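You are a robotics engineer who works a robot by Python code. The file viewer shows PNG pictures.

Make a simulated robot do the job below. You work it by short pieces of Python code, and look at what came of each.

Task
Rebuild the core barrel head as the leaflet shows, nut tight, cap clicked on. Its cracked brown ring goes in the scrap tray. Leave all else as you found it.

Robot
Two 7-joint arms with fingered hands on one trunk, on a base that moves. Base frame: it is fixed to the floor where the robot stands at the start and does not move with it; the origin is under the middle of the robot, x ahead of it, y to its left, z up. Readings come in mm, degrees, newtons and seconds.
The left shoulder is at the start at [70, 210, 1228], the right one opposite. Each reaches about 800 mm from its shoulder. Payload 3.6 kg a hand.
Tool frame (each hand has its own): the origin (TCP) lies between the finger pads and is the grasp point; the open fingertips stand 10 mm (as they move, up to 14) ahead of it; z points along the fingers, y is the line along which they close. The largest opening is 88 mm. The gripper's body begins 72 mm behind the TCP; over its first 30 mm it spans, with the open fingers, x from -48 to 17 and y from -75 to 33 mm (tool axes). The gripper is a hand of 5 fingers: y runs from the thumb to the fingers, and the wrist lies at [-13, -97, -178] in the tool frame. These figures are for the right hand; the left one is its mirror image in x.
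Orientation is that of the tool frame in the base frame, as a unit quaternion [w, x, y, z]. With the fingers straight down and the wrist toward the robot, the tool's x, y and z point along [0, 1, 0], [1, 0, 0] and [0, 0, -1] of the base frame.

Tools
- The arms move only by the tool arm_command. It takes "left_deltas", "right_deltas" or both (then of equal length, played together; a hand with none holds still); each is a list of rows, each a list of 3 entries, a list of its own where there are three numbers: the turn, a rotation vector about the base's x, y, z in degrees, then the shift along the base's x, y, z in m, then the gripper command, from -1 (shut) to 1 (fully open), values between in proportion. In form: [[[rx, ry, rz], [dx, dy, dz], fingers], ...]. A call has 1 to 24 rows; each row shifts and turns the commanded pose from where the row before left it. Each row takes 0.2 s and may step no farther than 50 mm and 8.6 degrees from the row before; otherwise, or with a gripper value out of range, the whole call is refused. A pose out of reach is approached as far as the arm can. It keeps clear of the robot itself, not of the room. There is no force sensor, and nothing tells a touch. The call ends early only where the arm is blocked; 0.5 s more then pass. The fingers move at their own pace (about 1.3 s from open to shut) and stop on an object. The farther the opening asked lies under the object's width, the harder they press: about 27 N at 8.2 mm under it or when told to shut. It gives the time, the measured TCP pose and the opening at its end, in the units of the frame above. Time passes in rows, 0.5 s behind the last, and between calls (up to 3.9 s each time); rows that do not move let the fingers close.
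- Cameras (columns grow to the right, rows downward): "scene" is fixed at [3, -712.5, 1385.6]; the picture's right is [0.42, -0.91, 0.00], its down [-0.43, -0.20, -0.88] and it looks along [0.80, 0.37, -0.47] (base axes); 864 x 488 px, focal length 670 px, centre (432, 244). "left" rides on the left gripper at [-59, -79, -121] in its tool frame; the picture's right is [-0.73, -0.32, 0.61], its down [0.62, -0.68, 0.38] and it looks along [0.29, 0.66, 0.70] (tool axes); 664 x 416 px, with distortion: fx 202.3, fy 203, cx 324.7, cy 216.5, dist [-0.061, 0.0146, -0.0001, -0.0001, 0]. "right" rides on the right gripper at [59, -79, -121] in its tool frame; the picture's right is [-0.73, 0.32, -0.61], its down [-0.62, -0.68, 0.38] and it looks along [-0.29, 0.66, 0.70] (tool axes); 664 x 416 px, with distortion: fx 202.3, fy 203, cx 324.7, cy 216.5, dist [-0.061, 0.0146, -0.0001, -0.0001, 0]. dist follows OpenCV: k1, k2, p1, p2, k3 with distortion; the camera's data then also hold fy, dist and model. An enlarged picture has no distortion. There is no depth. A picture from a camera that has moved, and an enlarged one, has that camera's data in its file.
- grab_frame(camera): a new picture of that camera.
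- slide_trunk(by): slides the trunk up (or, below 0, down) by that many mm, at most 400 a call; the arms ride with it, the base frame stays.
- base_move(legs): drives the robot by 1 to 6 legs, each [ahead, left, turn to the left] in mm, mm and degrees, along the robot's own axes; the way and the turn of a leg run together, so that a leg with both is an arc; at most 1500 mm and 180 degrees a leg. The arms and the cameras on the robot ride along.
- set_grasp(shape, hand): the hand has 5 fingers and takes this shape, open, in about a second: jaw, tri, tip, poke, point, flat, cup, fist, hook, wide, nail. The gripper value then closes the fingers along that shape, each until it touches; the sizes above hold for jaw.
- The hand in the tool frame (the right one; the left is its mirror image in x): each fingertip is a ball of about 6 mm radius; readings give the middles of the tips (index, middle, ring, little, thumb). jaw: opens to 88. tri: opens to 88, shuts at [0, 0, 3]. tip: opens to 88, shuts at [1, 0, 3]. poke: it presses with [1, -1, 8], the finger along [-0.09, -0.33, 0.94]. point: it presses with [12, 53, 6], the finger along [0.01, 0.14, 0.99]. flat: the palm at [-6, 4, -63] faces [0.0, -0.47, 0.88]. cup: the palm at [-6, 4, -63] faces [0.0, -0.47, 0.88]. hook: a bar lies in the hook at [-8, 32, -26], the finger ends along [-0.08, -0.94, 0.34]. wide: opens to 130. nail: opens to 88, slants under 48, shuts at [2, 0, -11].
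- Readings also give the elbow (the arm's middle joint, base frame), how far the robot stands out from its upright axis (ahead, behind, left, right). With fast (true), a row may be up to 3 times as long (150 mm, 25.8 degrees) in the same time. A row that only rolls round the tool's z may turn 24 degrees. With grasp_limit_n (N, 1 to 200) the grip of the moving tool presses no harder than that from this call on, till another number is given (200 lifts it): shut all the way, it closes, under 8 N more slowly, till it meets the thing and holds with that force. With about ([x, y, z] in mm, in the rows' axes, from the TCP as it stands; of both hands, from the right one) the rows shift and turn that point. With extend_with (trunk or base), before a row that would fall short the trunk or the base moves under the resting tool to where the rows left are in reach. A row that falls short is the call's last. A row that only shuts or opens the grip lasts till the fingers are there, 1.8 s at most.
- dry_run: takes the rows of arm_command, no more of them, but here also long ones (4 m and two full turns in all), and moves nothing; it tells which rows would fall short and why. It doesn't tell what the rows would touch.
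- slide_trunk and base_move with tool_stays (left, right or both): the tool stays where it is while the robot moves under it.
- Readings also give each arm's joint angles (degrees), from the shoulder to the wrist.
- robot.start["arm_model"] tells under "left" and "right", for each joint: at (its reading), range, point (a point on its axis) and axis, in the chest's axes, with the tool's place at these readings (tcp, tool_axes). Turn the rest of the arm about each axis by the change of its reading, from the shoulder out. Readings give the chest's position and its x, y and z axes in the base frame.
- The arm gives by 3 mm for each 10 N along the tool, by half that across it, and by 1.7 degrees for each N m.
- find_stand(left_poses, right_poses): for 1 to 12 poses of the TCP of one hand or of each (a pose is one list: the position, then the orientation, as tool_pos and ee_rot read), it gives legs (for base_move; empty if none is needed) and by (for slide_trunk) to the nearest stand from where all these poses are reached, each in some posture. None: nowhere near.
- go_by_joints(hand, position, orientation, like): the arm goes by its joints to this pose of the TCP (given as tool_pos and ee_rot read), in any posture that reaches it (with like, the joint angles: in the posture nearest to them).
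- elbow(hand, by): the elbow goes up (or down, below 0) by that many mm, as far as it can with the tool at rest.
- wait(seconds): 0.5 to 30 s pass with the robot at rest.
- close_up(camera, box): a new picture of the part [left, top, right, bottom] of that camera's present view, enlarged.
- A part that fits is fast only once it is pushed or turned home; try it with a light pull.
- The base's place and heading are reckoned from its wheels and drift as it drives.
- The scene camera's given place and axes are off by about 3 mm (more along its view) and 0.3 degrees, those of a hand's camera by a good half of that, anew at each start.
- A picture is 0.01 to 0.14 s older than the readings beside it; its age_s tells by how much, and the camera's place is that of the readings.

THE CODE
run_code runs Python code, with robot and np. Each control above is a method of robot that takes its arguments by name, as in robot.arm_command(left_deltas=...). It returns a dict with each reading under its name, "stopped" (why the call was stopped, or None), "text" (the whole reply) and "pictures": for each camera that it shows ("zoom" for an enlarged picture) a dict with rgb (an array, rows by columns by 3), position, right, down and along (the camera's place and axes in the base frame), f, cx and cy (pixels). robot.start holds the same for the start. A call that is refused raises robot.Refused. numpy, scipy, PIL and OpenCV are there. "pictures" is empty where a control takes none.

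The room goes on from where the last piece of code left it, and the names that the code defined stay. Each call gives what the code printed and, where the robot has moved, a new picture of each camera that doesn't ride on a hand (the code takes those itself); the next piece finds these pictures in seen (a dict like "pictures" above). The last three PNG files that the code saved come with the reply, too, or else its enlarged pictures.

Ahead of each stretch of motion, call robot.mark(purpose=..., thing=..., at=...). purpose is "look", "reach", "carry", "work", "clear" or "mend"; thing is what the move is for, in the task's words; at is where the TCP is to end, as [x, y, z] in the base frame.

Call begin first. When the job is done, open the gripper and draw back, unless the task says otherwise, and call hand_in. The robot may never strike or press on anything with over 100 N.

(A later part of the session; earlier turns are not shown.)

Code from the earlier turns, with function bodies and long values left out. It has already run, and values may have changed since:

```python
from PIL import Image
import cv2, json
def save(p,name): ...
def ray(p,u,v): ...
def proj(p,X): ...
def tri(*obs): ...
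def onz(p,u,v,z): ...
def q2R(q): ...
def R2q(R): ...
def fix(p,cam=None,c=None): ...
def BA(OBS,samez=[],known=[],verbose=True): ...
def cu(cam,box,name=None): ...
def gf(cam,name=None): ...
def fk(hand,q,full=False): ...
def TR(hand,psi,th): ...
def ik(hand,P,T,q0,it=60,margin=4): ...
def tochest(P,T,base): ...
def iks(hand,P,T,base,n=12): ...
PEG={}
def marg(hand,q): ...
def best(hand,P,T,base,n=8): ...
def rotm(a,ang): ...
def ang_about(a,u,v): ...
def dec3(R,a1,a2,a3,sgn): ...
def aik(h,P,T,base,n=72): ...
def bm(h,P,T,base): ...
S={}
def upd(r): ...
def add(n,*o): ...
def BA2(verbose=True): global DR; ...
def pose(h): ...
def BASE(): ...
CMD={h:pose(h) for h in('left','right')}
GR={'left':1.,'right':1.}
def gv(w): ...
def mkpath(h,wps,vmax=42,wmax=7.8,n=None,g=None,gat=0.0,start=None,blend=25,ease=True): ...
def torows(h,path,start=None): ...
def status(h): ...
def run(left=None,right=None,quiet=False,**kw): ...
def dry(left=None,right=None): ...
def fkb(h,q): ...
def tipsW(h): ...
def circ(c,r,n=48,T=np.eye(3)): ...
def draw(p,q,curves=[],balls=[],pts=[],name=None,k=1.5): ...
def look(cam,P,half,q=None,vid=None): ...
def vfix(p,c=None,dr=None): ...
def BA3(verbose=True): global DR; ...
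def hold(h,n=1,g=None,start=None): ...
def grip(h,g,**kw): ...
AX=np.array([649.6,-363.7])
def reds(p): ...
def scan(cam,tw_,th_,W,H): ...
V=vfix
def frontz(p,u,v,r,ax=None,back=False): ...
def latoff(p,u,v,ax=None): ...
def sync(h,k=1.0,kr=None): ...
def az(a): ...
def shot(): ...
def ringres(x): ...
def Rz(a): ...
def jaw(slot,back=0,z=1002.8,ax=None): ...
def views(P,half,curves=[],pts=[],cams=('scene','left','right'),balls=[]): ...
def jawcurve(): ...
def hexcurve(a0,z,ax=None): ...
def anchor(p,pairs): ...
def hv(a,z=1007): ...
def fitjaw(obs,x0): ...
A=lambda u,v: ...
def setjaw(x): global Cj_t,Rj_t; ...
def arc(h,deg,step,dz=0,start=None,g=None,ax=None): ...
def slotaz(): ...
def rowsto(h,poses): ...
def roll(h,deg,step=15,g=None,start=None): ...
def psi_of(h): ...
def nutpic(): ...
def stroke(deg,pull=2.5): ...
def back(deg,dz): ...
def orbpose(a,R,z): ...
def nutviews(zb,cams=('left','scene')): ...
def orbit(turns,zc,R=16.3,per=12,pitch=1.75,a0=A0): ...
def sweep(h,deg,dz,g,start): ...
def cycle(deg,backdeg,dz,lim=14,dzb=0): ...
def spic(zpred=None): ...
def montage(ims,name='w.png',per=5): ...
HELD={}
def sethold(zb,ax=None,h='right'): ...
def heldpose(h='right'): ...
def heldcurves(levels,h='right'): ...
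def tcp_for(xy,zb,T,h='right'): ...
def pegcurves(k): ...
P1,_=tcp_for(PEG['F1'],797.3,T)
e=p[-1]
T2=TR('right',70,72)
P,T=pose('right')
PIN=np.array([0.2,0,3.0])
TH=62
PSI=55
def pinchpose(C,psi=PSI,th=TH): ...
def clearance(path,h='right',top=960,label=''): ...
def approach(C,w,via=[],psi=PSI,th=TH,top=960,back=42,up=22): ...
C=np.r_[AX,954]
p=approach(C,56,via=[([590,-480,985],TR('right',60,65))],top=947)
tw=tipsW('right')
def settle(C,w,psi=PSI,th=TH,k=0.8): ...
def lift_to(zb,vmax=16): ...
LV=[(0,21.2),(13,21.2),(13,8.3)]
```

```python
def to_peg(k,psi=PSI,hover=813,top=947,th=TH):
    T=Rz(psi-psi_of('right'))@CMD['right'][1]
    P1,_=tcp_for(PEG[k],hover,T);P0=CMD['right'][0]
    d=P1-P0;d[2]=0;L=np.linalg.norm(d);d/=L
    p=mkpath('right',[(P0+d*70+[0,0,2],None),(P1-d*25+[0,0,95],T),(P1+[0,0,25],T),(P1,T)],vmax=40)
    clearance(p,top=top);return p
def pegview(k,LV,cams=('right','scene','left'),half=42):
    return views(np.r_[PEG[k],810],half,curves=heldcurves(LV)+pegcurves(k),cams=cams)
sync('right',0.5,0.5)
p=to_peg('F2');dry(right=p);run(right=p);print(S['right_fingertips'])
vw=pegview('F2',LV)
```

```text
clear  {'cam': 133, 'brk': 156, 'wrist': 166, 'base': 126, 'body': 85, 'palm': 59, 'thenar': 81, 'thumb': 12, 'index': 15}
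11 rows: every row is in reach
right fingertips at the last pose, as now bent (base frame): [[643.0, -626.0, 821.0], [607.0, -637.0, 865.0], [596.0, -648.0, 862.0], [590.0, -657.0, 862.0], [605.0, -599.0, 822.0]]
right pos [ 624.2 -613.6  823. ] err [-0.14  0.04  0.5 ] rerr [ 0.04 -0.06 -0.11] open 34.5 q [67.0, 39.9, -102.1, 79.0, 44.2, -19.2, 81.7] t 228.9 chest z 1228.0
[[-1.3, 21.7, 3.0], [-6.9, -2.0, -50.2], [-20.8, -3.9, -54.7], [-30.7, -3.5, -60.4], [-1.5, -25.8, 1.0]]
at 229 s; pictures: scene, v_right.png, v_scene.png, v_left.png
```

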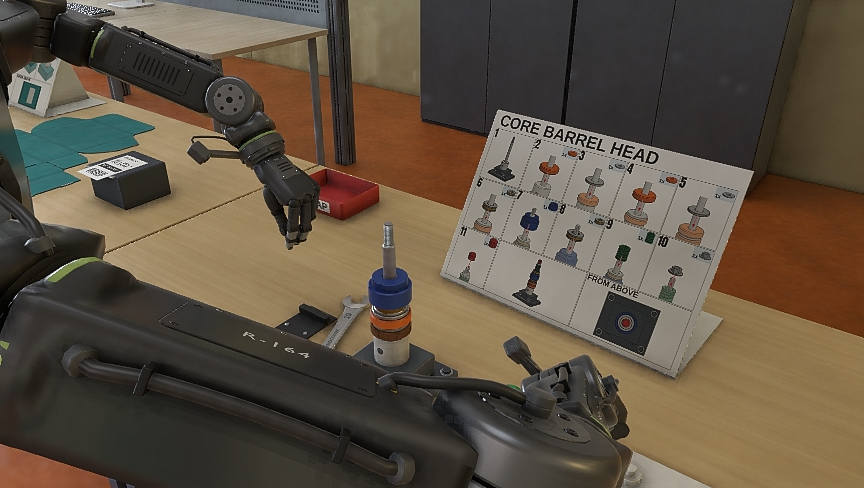

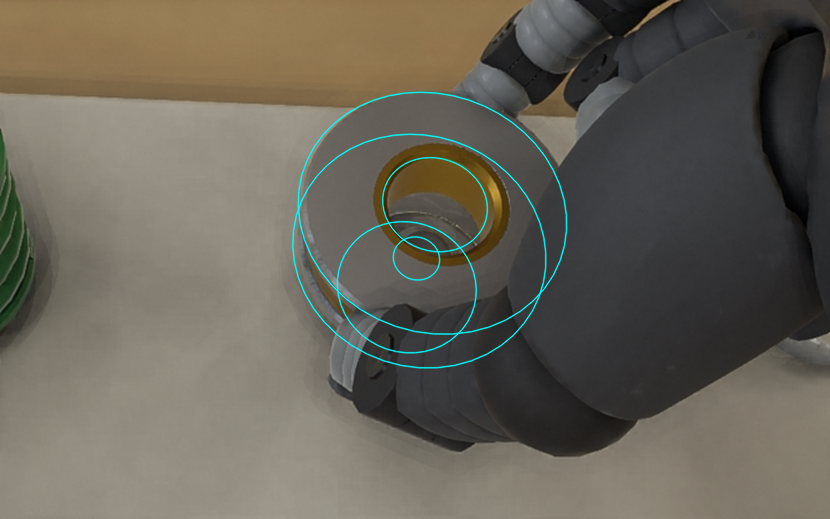

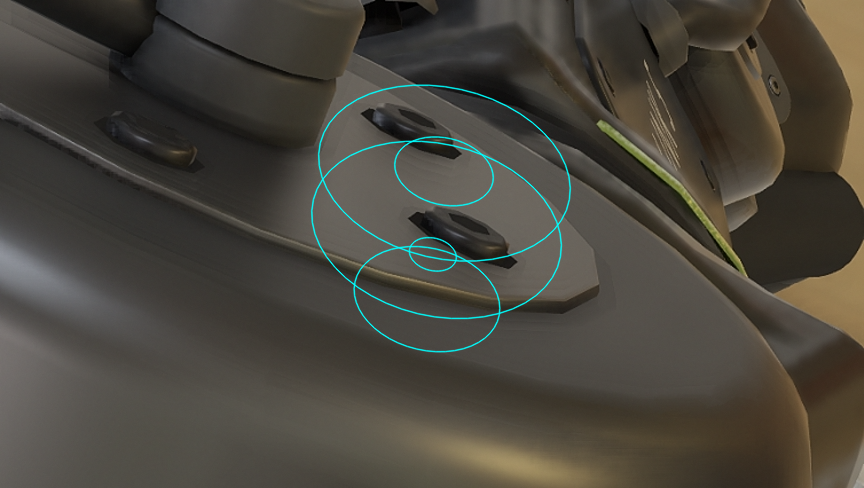

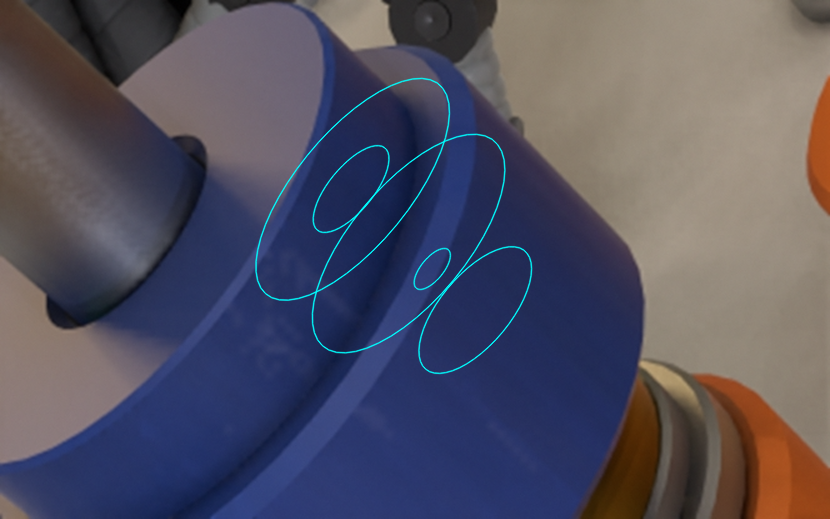

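```python
def put_down(k,w,zb=797.0,k_sync=0.6):
    sync('right',k_sync,0.5);T=CMD['right'][1];P1,_=tcp_for(PEG[k] if isinstance(k,str) else k,zb,T)
    p=mkpath('right',[(P1,T)],n=3);e=p[-1];p+=[e,(e[0],e[1],gv(w))]
    run(right=p);return P1
P1=put_down('F2',54)
robot.mark(purpose='clear',thing='upper bearing',at=(P1+[0,0,60]).tolist())
run(right=mkpath('right',[(P1+[-8,-8,70],None)],vmax=35),quiet=True)
k1=look('right',np.r_[PEG['F2'],805],45);draw(k1,V(k1),curves=[circ([*PEG['F2'],810],21.2)]+pegcurves('F2')[:1],name='k1.png',k=1.25)
C=np.r_[AX,932]
p=approach(C,70,via=[([595,-490,950],None)],top=914)
dry(right=p)
robot.mark(purpose='reach',thing='blue housing',at=p[-1][0].tolist())
run(right=p);tw=tipsW('right');print(S['right_fingertips'],tw[[0,4]])
vw=views(np.r_[AX,950],60,curves=[circ([*AX,947.5],22.5),circ([*AX,1021.7],5)],balls=tw[[0,1,4]],cams=('left','right'))
```

```text
right pos [ 624.5 -612.5  807.8] err [0.17 1.15 1.3 ] rerr [-0.07  0.2  -0.18] open 54.4 q [64.7, 38.4, -101.4, 76.1, 43.0, -17.7, 81.7] t 231.3 chest z 1228.0
clear  {'cam': 64, 'brk': 79, 'wrist': 94, 'base': 57, 'body': 25, 'palm': 8, 'thenar': 29, 'thumb': 16, 'index': 16}
12 rows: every row is in reach
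right fingertips at the last pose, as now bent (base frame): [[677.0, -383.0, 933.0], [633.0, -383.0, 967.0], [621.0, -395.0, 966.0], [614.0, -403.0, 967.0], [622.0, -344.0, 933.0]]
right pos [ 646.2 -366.1  936.9] err [-2.49 -1.1   2.35] rerr [-0.12  0.18 -0.27] open 70.5 q [70.7, 22.1, -95.2, 109.1, 26.6, -64.0, 111.9] t 235.4 chest z 1226.6
[[-0.3, 40.3, 3.0], [-6.4, -3.5, -38.6], [-21.0, -6.3, -46.3], [-30.3, -6.5, -52.0], [-0.1, -42.1, 2.6]] [[ 679.76 -388.44  934.05]
 [ 612.47 -340.87  934.61]]
at 235 s; pictures: scene, k1.png, v_left.png, v_right.png
```

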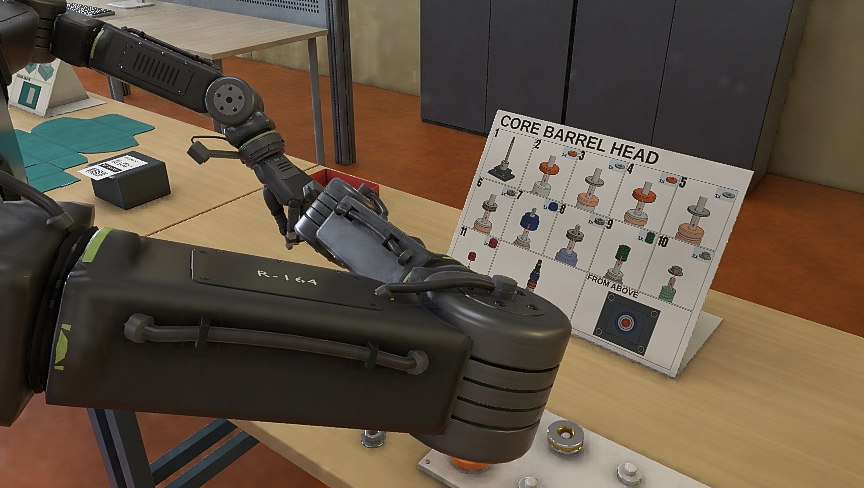

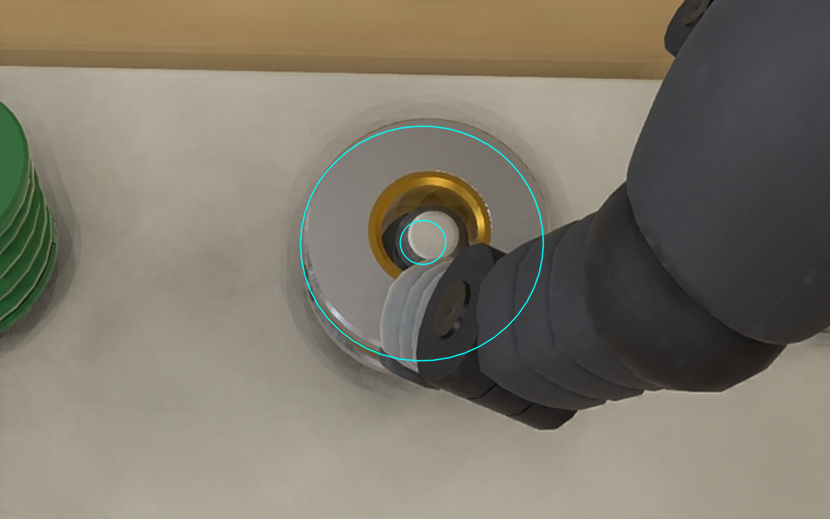

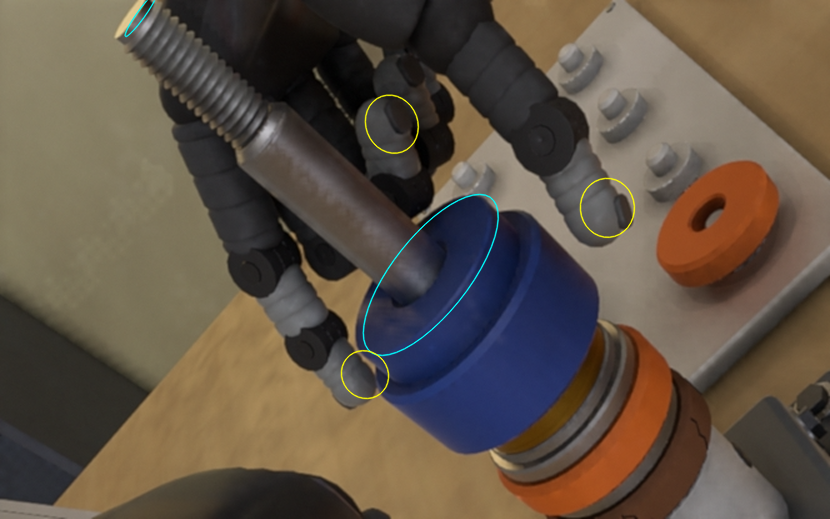

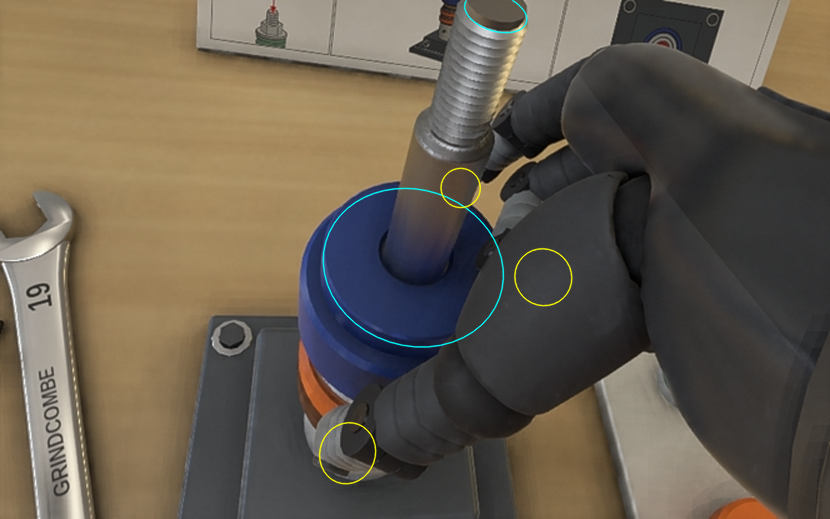

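```python
settle(C,62,k=0.55)
grip('right',-1,grasp_limit_n=12);sethold(914.3)
robot.mark(purpose='carry',thing='blue housing',at=[*PEG['F3'],818])
run(right=lift_to(1031,vmax=18));print(S['right_fingertips'])
LV=[(0,28),(24,28),(33.2,22.5),(33.2,9)]
vw=views(heldpose()[0]+[0,0,10],48,curves=heldcurves(LV)+[circ([*AX,1021.7],5)],cams=('left','right'))
```

```text
pinch point off by [0.6  0.59 0.14]
right pos [ 649.5 -364.5  934. ] err [ 0.81  0.5  -0.55] rerr [-0.18  0.12  0.08] open 50.5 q [70.6, 21.7, -95.2, 108.3, 26.7, -63.3, 111.4] t 237.2 chest z 1226.6
[[1.2, 29.5, 2.7], [-6.7, -3.6, -46.7], [-20.9, -6.2, -51.3], [-30.8, -5.7, -55.9], [1.0, -31.8, 2.7]]
bottom centre in tool [-8.55 -0.38 17.76]
right pos [ 650.  -365.1 1051.4] err [ 1.31 -0.1   0.15] rerr [ 0.13 -0.    0.16] open 0.2 q [84.9, 22.7, -89.0, 114.8, 44.0, -70.5, 109.5] t 239.4 chest z 1225.8
[[2.0, 6.0, 4.1], [-6.6, -2.8, -39.8], [-21.3, -6.3, -46.4], [-30.7, -7.3, -52.0], [0.0, -8.0, 3.1]]
at 239 s; pictures: scene, v_left.png, v_right.png
```

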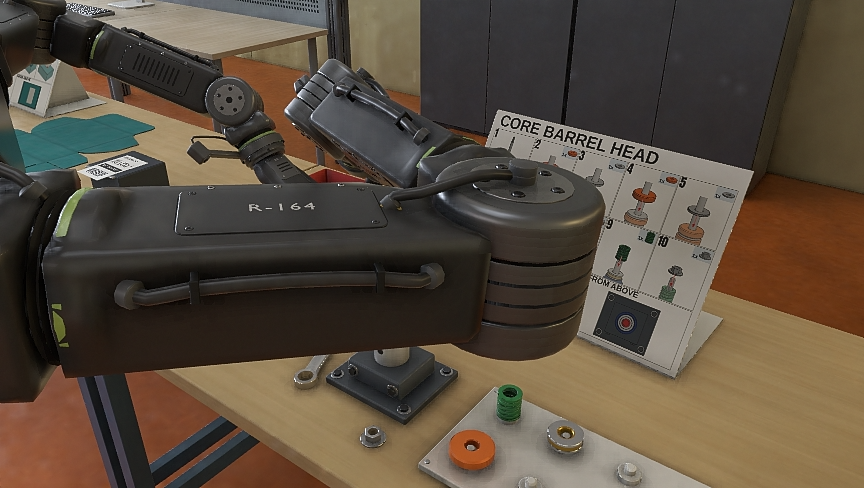

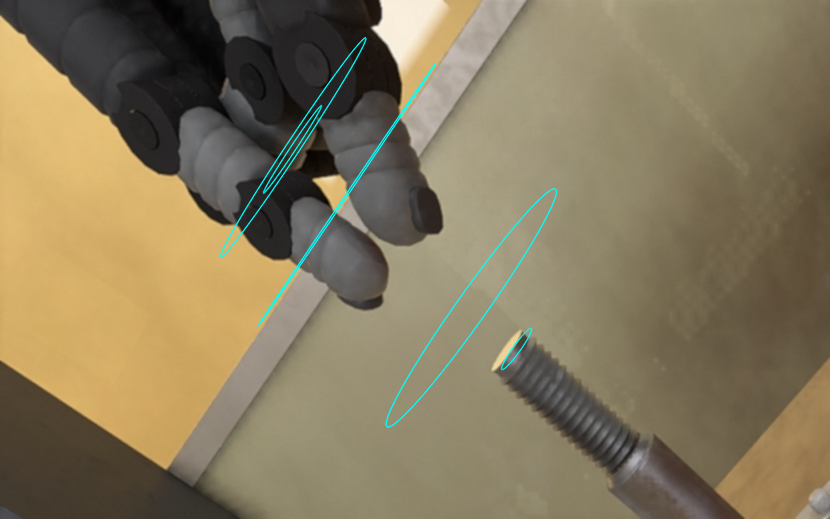

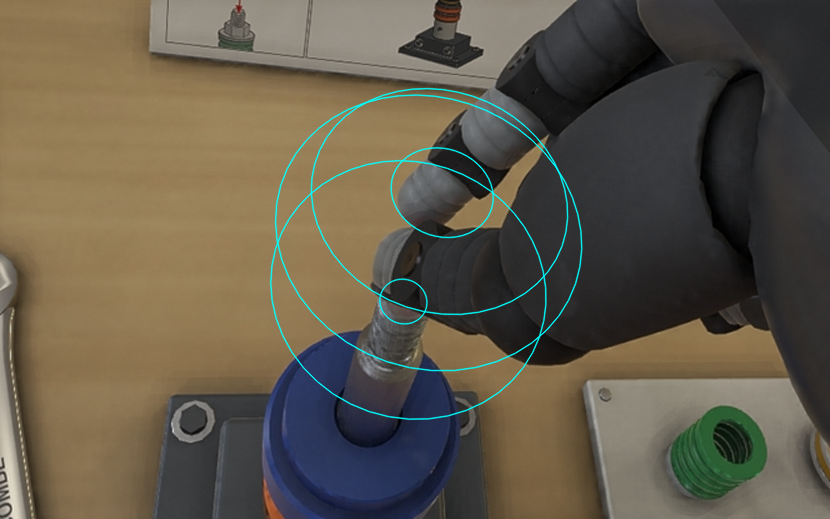

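```python
robot.mark(purpose='mend',thing='blue housing',at=pinchpose(np.r_[AX,927])[0].tolist())
C=np.r_[AX,927];P,T=pinchpose(C)
p=hold('right',1,gv(70));GR['right']=gv(70)
p+=mkpath('right',[(P+[0,0,25],T),(P,T)],vmax=30)
run(right=p);print(S['right_fingertips'])
settle(C,62,k=0.5)
grip('right',-1,grasp_limit_n=18);sethold(914.3)
va=views(np.r_[AX,935],48,curves=heldcurves(LV),cams=('left','right'),balls=tipsW('right')[[0,4]])
run(right=lift_to(914.3+14,vmax=5));print(S['right_fingertips'])
vw=views(np.r_[AX,935],48,curves=heldcurves(LV),cams=('left','right'),balls=tipsW('right')[[0,4]])
Image.fromarray(np.hstack([va['left']['rgb'],va['right']['rgb']])).save('w.png')
```

```text
right pos [ 651.2 -365.5  934.8] err [ 2.51 -0.5   5.25] rerr [-0.19 -0.46  0.28] open 70.3 q [72.1, 21.5, -97.3, 108.0, 26.3, -62.1, 113.3] t 242.1 chest z 1229.2
[[-0.3, 39.9, 4.1], [-7.0, -3.0, -41.9], [-20.5, -5.3, -45.7], [-30.7, -7.3, -52.0], [0.1, -42.2, 2.4]]
pinch point off by [ 0.01 -0.81  3.64]
right pos [ 648.7 -364.5  930.8] err [0.01 0.5  1.25] rerr [0.19 0.18 0.04] open 46.1 q [71.7, 21.5, -97.2, 107.9, 26.6, -62.1, 113.3] t 244.2 chest z 1227.6
[[0.1, 28.4, 3.2], [-5.9, -1.4, -47.2], [-21.6, -6.1, -50.9], [-30.0, -6.9, -54.8], [0.5, -30.8, 3.2]]
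bottom centre in tool [-6.73  0.35 15.11]
right pos [ 650.7 -365.1  936.4] err [ 2.01 -0.1  -7.15] rerr [ 0.05  0.52 -0.07] open 43.2 q [72.3, 21.6, -96.5, 108.9, 27.7, -63.4, 113.0] t 245.4 chest z 1227.6
[[-1.3, 28.0, 2.5], [-6.3, -1.3, -49.3], [-21.2, -4.6, -54.6], [-31.3, -5.2, -59.4], [-1.5, -30.9, 2.4]]
at 245 s; pictures: scene, v_left.png, v_right.png, w.png
```

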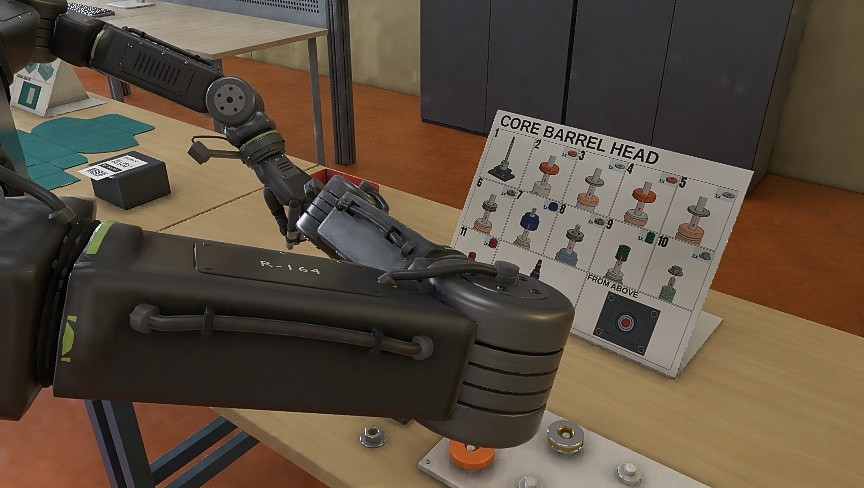

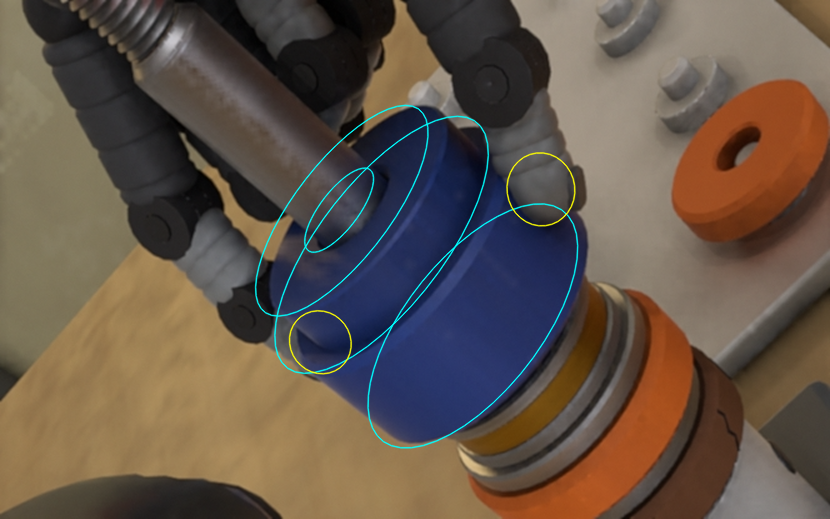

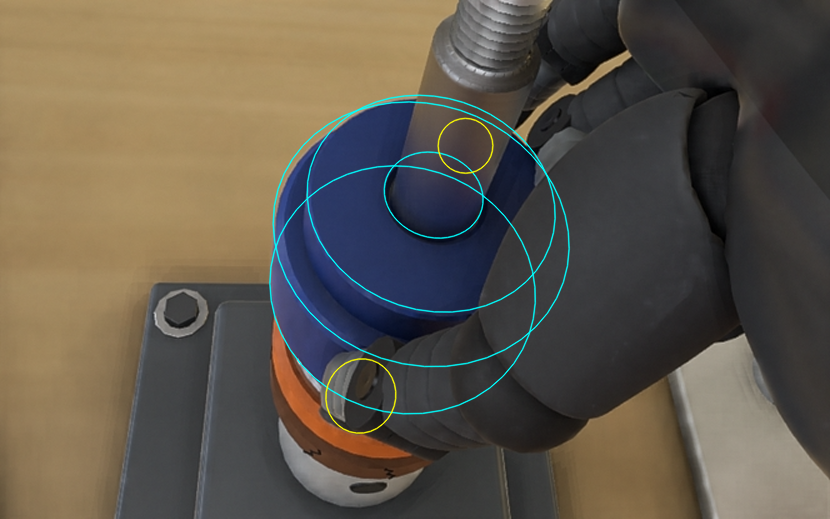

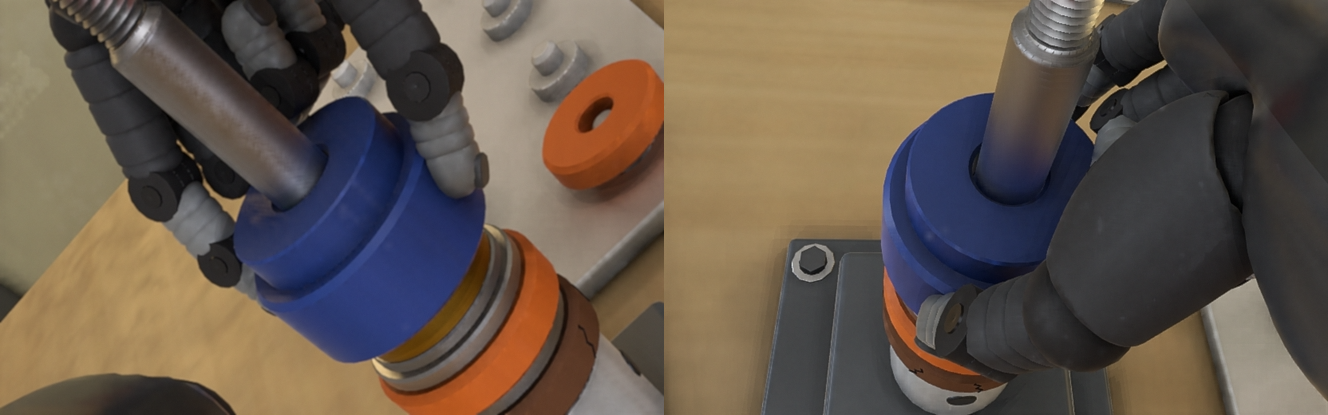

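```python
P,T=CMD['right'];C=np.r_[AX,944.6]
p=[(P+[0,0,-7],T,-1),(P+[0,0,-9],T,-1),(P+[0,0,-9],T,gv(62))];GR['right']=gv(62)
p+=mkpath('right',[pinchpose(C)],n=2,start=p[-1][:2])
run(right=p);print(S['right_fingertips'])
settle(C,52,k=0.7)
tw=tipsW('right');print(tw[[0,4]])
vw=views(np.r_[AX,945],45,curves=[circ([*AX,947.5],22.5)],cams=('left','right'),balls=tw[[0,4]])
```

```text
right pos [ 649.9 -365.   943.9] err [ 1.21 -0.   -3.25] rerr [ 0.17  0.3  -0.04] open 64.0 q [73.7, 21.6, -96.7, 109.2, 29.0, -63.4, 113.2] t 247.7 chest z 1227.2
[[-0.4, 36.5, 4.2], [-7.9, -2.7, -39.3], [-21.9, -5.9, -46.9], [-31.1, -6.4, -52.3], [0.1, -38.2, 2.8]]
pinch point off by [-0.51  1.01 -0.45]
[[ 673.79 -379.35  942.5 ]
 [ 622.86 -345.23  944.1 ]]
at 248 s; pictures: scene, v_left.png, v_right.png
```

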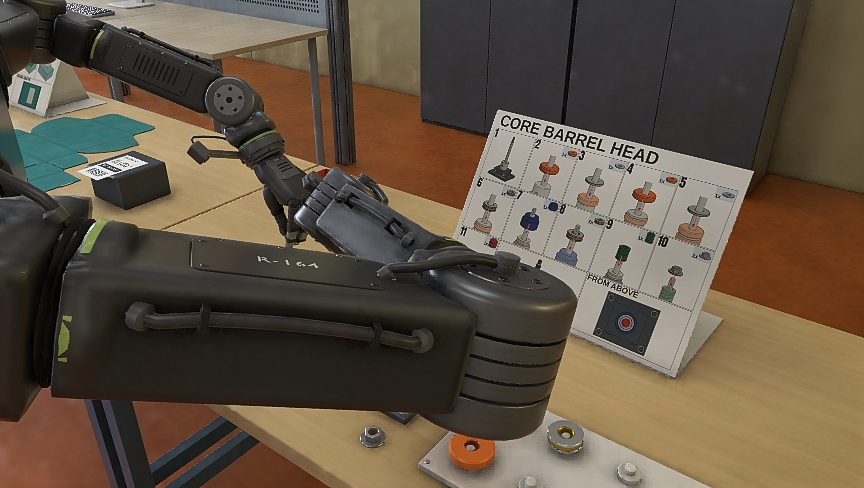

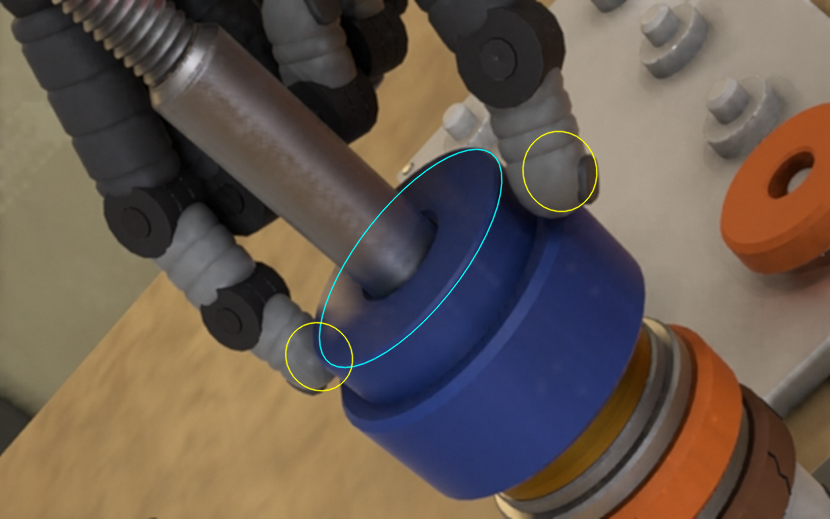

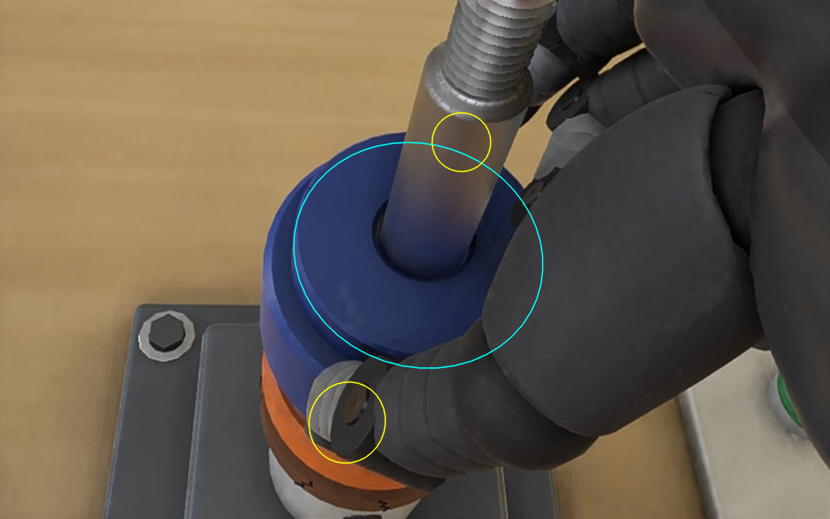

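```python
grip('right',-1,grasp_limit_n=14);sethold(914.3)
run(right=lift_to(914.3+15,vmax=5));print(S['right_fingertips'])
vw=views(np.r_[AX,945],48,curves=heldcurves(LV),cams=('left','right'),balls=tipsW('right')[[0,4]])
```

```text
right pos [ 648.4 -364.   946.8] err [-0.29  1.   -0.35] rerr [0.36 0.4  0.01] open 37.5 q [73.9, 21.8, -96.5, 109.7, 29.1, -63.7, 113.2] t 249.9 chest z 1227.2
[[0.1, 25.4, 2.8], [-7.4, -3.2, -44.8], [-20.6, -6.2, -51.2], [-29.9, -7.2, -56.7], [-0.9, -25.1, 2.0]]
bottom centre in tool [-14.46   1.11  29.11]
right pos [ 648.7 -363.5  958.9] err [ 0.01  1.5  -3.25] rerr [ 0.13  0.43 -0.18] open 36.1 q [74.9, 21.9, -95.5, 110.8, 30.8, -65.0, 112.7] t 251.1 chest z 1226.9
[[-1.0, 25.8, 3.1], [-7.2, -2.4, -49.1], [-21.4, -6.0, -53.4], [-32.1, -5.7, -57.7], [-1.1, -25.5, 3.3]]
at 251 s; pictures: scene, v_left.png, v_right.png
```

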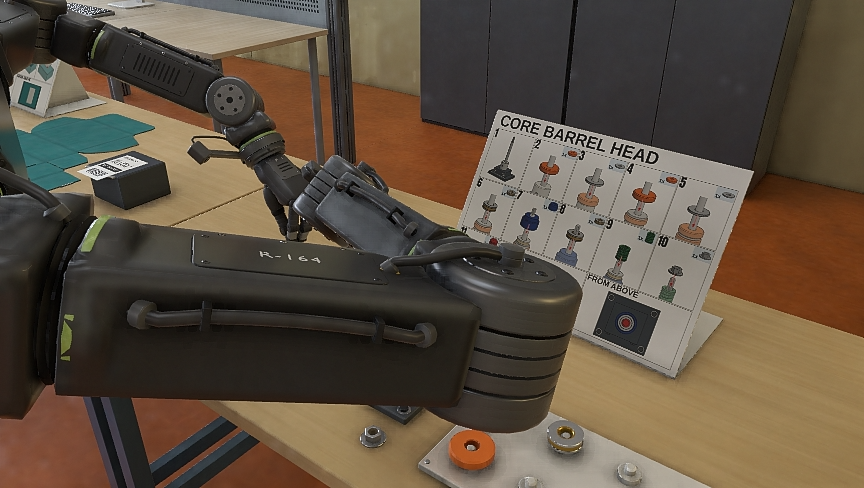

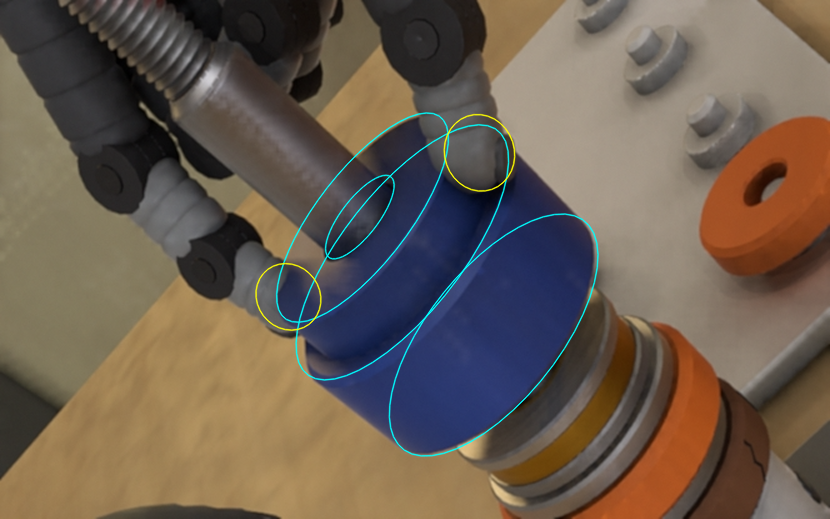

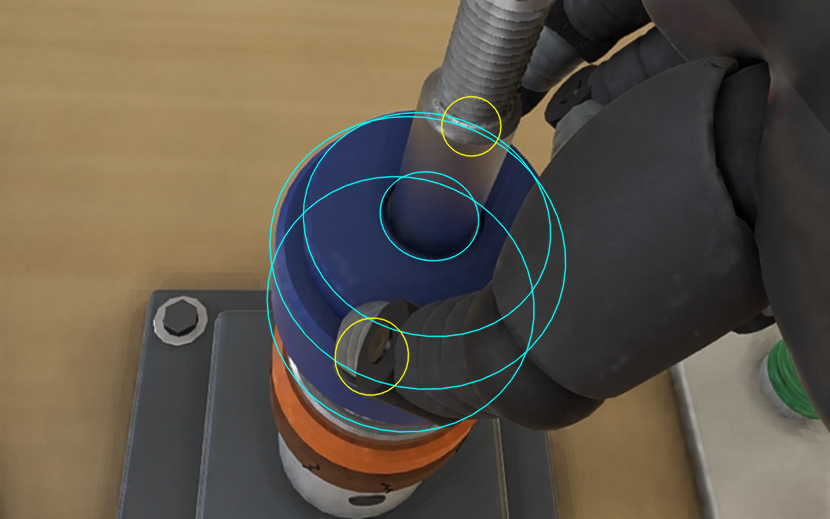

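```python
run(right=lift_to(1008,vmax=12));print(S['right_fingertips'])
vw=views(heldpose()[0]+[0,0,15],48,curves=heldcurves(LV)+[circ([*AX,1021.7],5)],cams=('left','right'),balls=tipsW('right')[[0,4]])
```

```text
right pos [ 648.6 -363.9 1043.6] err [-0.09  1.1  -0.16] rerr [ 0.13  0.43 -0.18] open 36.1 q [83.6, 22.6, -89.1, 114.9, 43.1, -70.9, 109.7] t 253.0 chest z 1227.1
[[-1.2, 25.8, 2.7], [-7.2, -2.4, -49.1], [-21.4, -6.0, -53.4], [-32.1, -5.7, -57.7], [-1.1, -25.5, 3.3]]
at 253 s; pictures: scene, v_left.png, v_right.png
```

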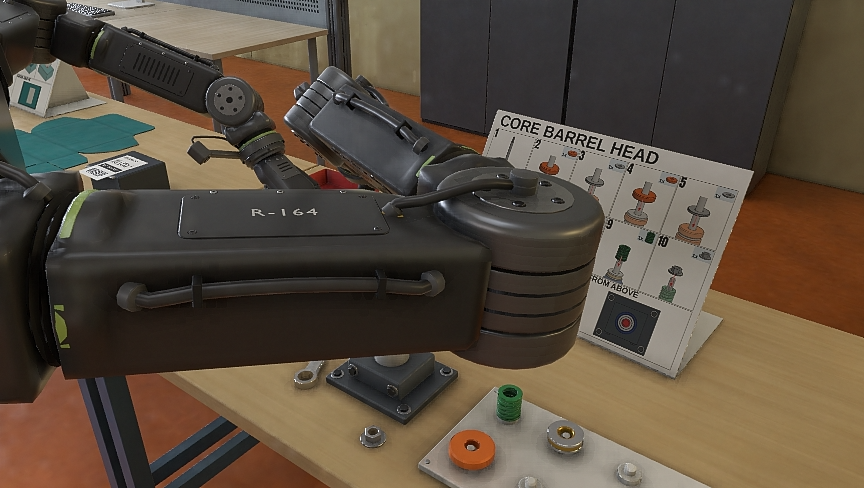

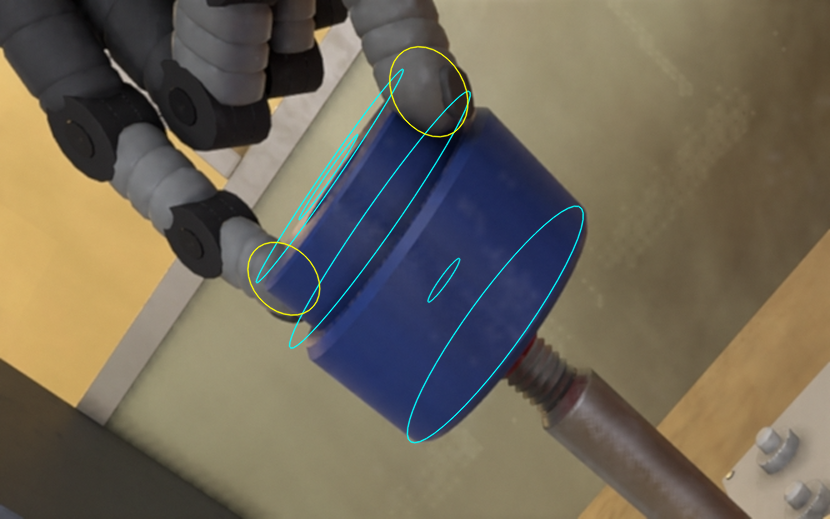

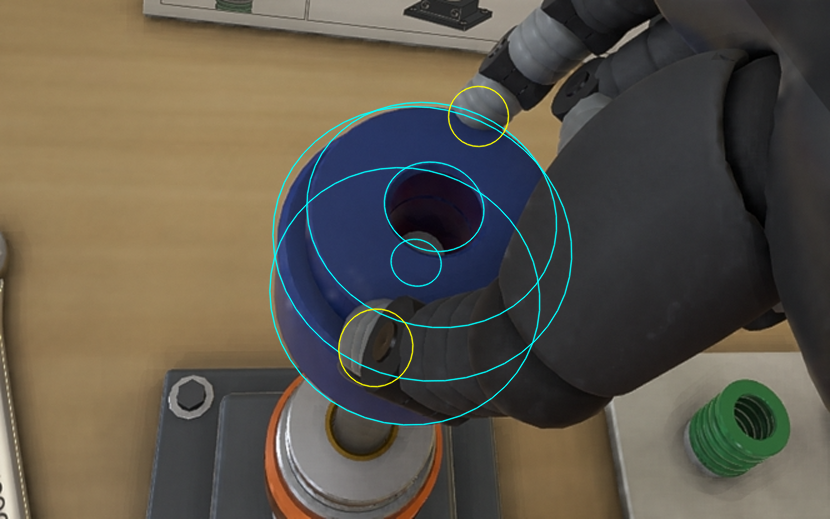

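```python
def creep(sec=2.5,box=[285,190,365,270]):
    a=cu('right',box)['rgb'];upd(robot.wait(seconds=sec));b=cu('right',box)['rgb']
    ga,gb=[cv2.cvtColor(np.ascontiguousarray(x),cv2.COLOR_RGB2GRAY).astype(np.float32) for x in(a,b)]
    d=np.clip(np.abs(cv2.GaussianBlur(a.astype(np.float32)-b,(0,0),1.2))*6,0,255).astype(np.uint8)
    Image.fromarray(np.hstack([b,d])).save('w.png');print(S['right_opening'],S['right_fingertips'])
la=look('left',heldpose()[0]+[0,0,28],32)
creep()
lb=look('left',heldpose()[0]+[0,0,28],32);Image.fromarray(np.hstack([la['rgb'],lb['rgb']])).save('w2.png')
```

```text
36.1 [[-1.2, 25.8, 2.7], [-7.2, -2.4, -49.1], [-21.4, -6.0, -53.4], [-32.1, -5.7, -57.7], [-1.1, -25.5, 3.3]]
at 256 s; pictures: scene, w.png, w2.png
```

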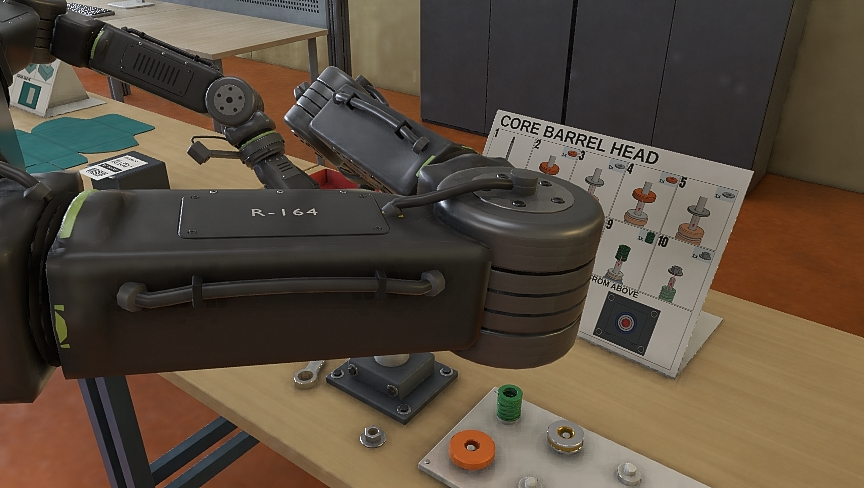

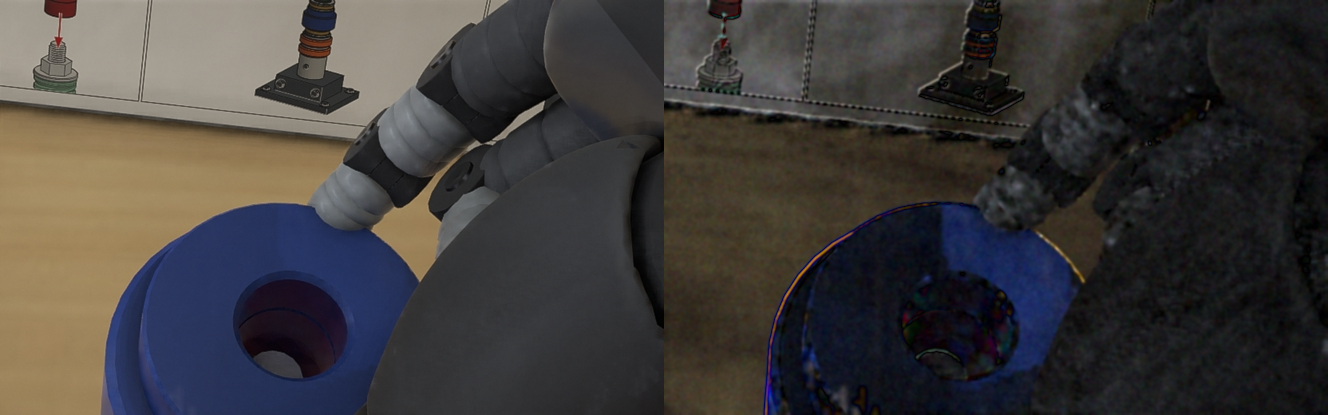

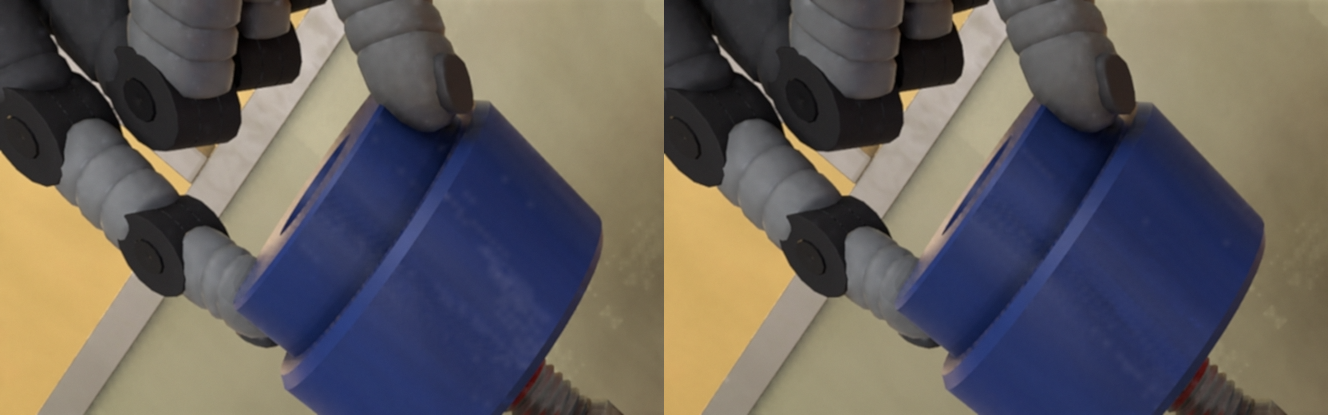

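```python
T=pose('right')[1];HELD['right']=(HELD['right'][0]+T.T@[0,0,-1.3],HELD['right'][1])
p0=lift_to(1031,vmax=12);run(right=p0,quiet=True)
sync('right',0.4,0.5)
p=to_peg('F3',psi=45,top=914);dry(right=p);run(right=p);print(S['right_fingertips'])
vw=pegview('F3',LV,half=50)
```

```text
clear  {'cam': 163, 'brk': 179, 'wrist': 188, 'base': 147, 'body': 108, 'palm': 81, 'thenar': 105, 'thumb': 36, 'index': 37}
12 rows: every row is in reach
right fingertips at the last pose, as now bent (base frame): [[625.0, -708.0, 843.0], [585.0, -710.0, 886.0], [572.0, -718.0, 884.0], [564.0, -725.0, 883.0], [590.0, -673.0, 843.0]]
right pos [ 607.4 -691.2  846.6] err [ 0.28  0.26 -0.2 ] rerr [ 0.09  0.04 -0.1 ] open 36.0 q [69.0, 45.4, -99.9, 77.0, 50.9, -21.1, 79.5] t 260.2 chest z 1226.2
[[-1.2, 25.8, 2.7], [-7.2, -2.4, -49.1], [-21.4, -6.0, -53.4], [-32.1, -5.7, -57.7], [-1.1, -25.5, 3.3]]
at 260 s; pictures: scene, v_right.png, v_scene.png, v_left.png
```

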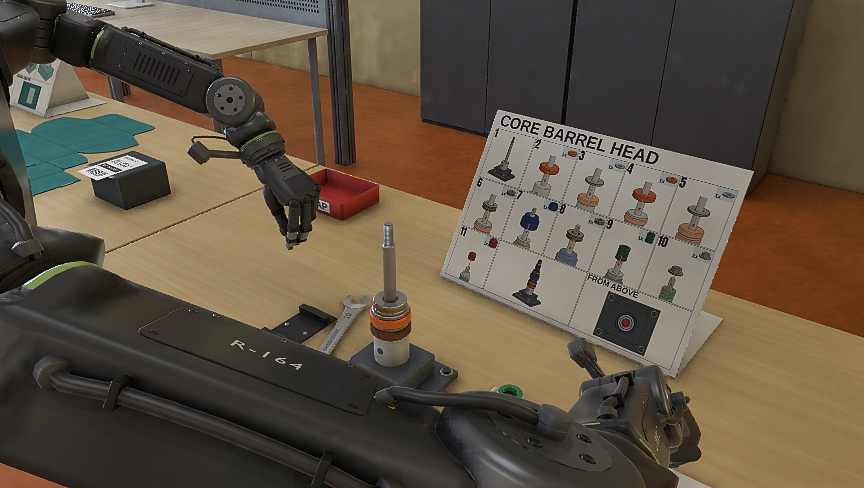

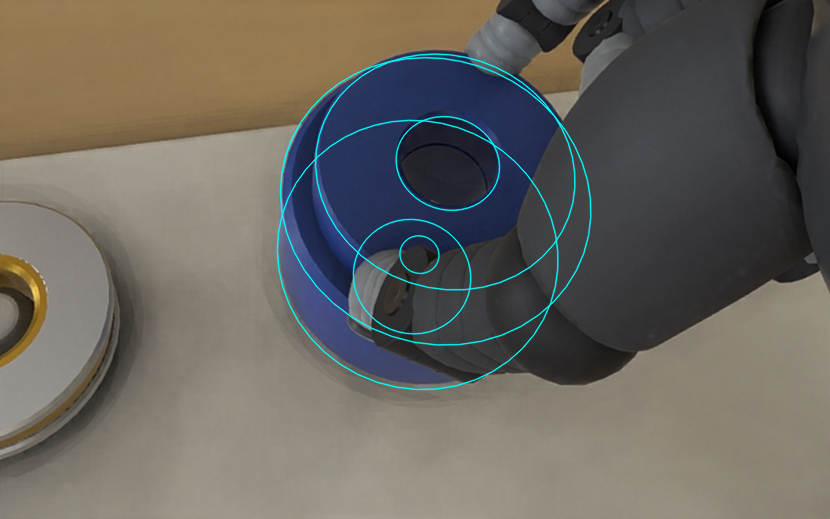

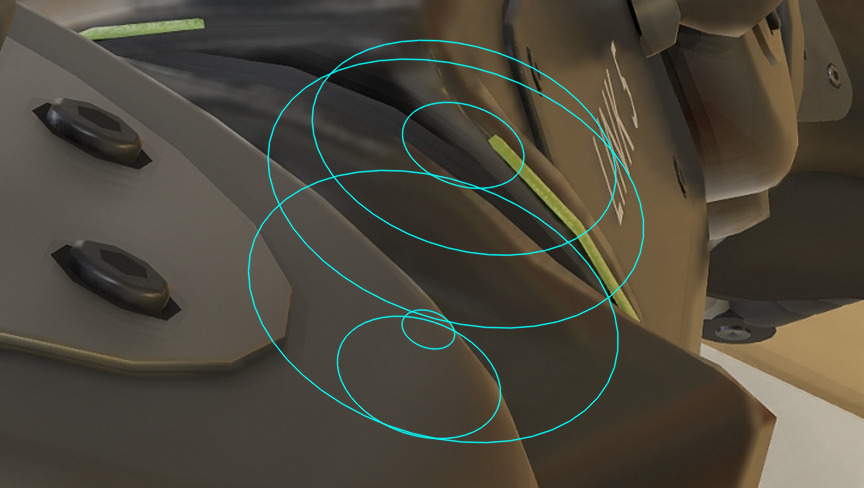

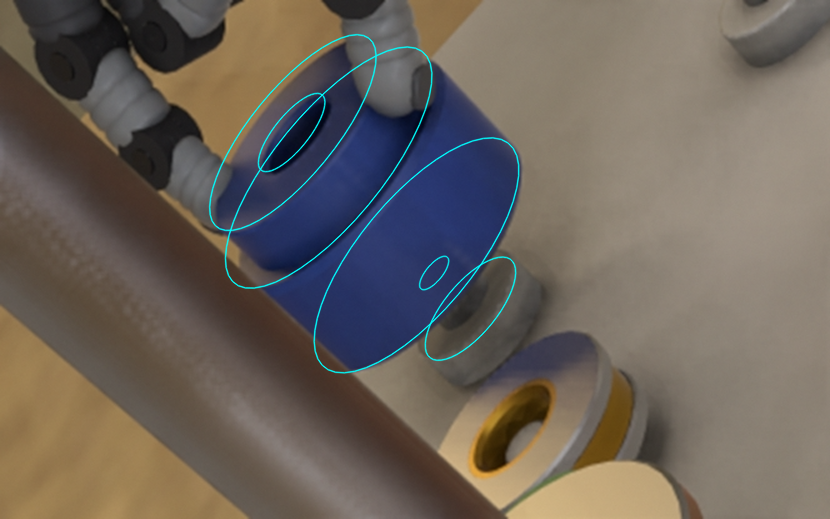

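```python
P1=put_down('F3',58,zb=797.0,k_sync=0.4)
robot.mark(purpose='clear',thing='blue housing',at=(P1+[0,0,60]).tolist())
run(right=mkpath('right',[(P1+[-8,-8,60],None)],vmax=35),quiet=True)
k1=look('right',np.r_[PEG['F3'],815],50);draw(k1,V(k1),curves=[circ([*PEG['F3'],830.2],22.5)],name='k1.png',k=1.25)
C=np.r_[AX,908.5]
p=approach(C,56,via=[([590,-500,935],TR('right',PSI,TH))],top=901)
dry(right=p)
robot.mark(purpose='reach',thing='lower bearing',at=p[-1][0].tolist())
run(right=p);settle(C,48,k=0.5);tw=tipsW('right');print(S['right_fingertips'],tw[[0,4]])
vw=views(np.r_[AX,915],50,curves=[circ([*AX,914.3],21.2)],balls=tw[[0,1,4]],cams=('left','right'))
```

```text
right pos [ 607.7 -689.6  831.6] err [0.57 1.88 0.8 ] rerr [ 0.05  0.02 -0.05] open 60.6 q [67.0, 43.8, -99.6, 74.0, 50.4, -19.2, 79.2] t 262.5 chest z 1227.2
clear  {'cam': 54, 'brk': 71, 'wrist': 85, 'base': 54, 'body': 25, 'palm': 8, 'thenar': 29, 'thumb': 3, 'index': 3}
13 rows: every row is in reach
right fingertips at the last pose, as now bent (base frame): [[678.0, -383.0, 907.0], [632.0, -383.0, 943.0], [621.0, -394.0, 941.0], [614.0, -402.0, 942.0], [620.0, -343.0, 908.0]]
right pos [ 648.1 -363.7  910.1] err [-0.59  1.3  -0.95] rerr [-0.15 -0.12 -0.07] open 57.5 q [65.4, 21.4, -94.0, 106.2, 22.4, -62.3, 110.2] t 267.3 chest z 1228.2
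pinch point off by [-0.49  0.59 -0.76]
[[0.4, 26.2, 3.3], [-7.9, -3.6, -40.4], [-20.8, -6.7, -46.8], [-31.2, -5.7, -52.1], [-1.0, -26.3, 1.8]] [[ 670.7  -377.96  907.61]
 [ 626.69 -349.28  908.2 ]]
at 268 s; pictures: scene, k1.png, v_left.png, v_right.png
```

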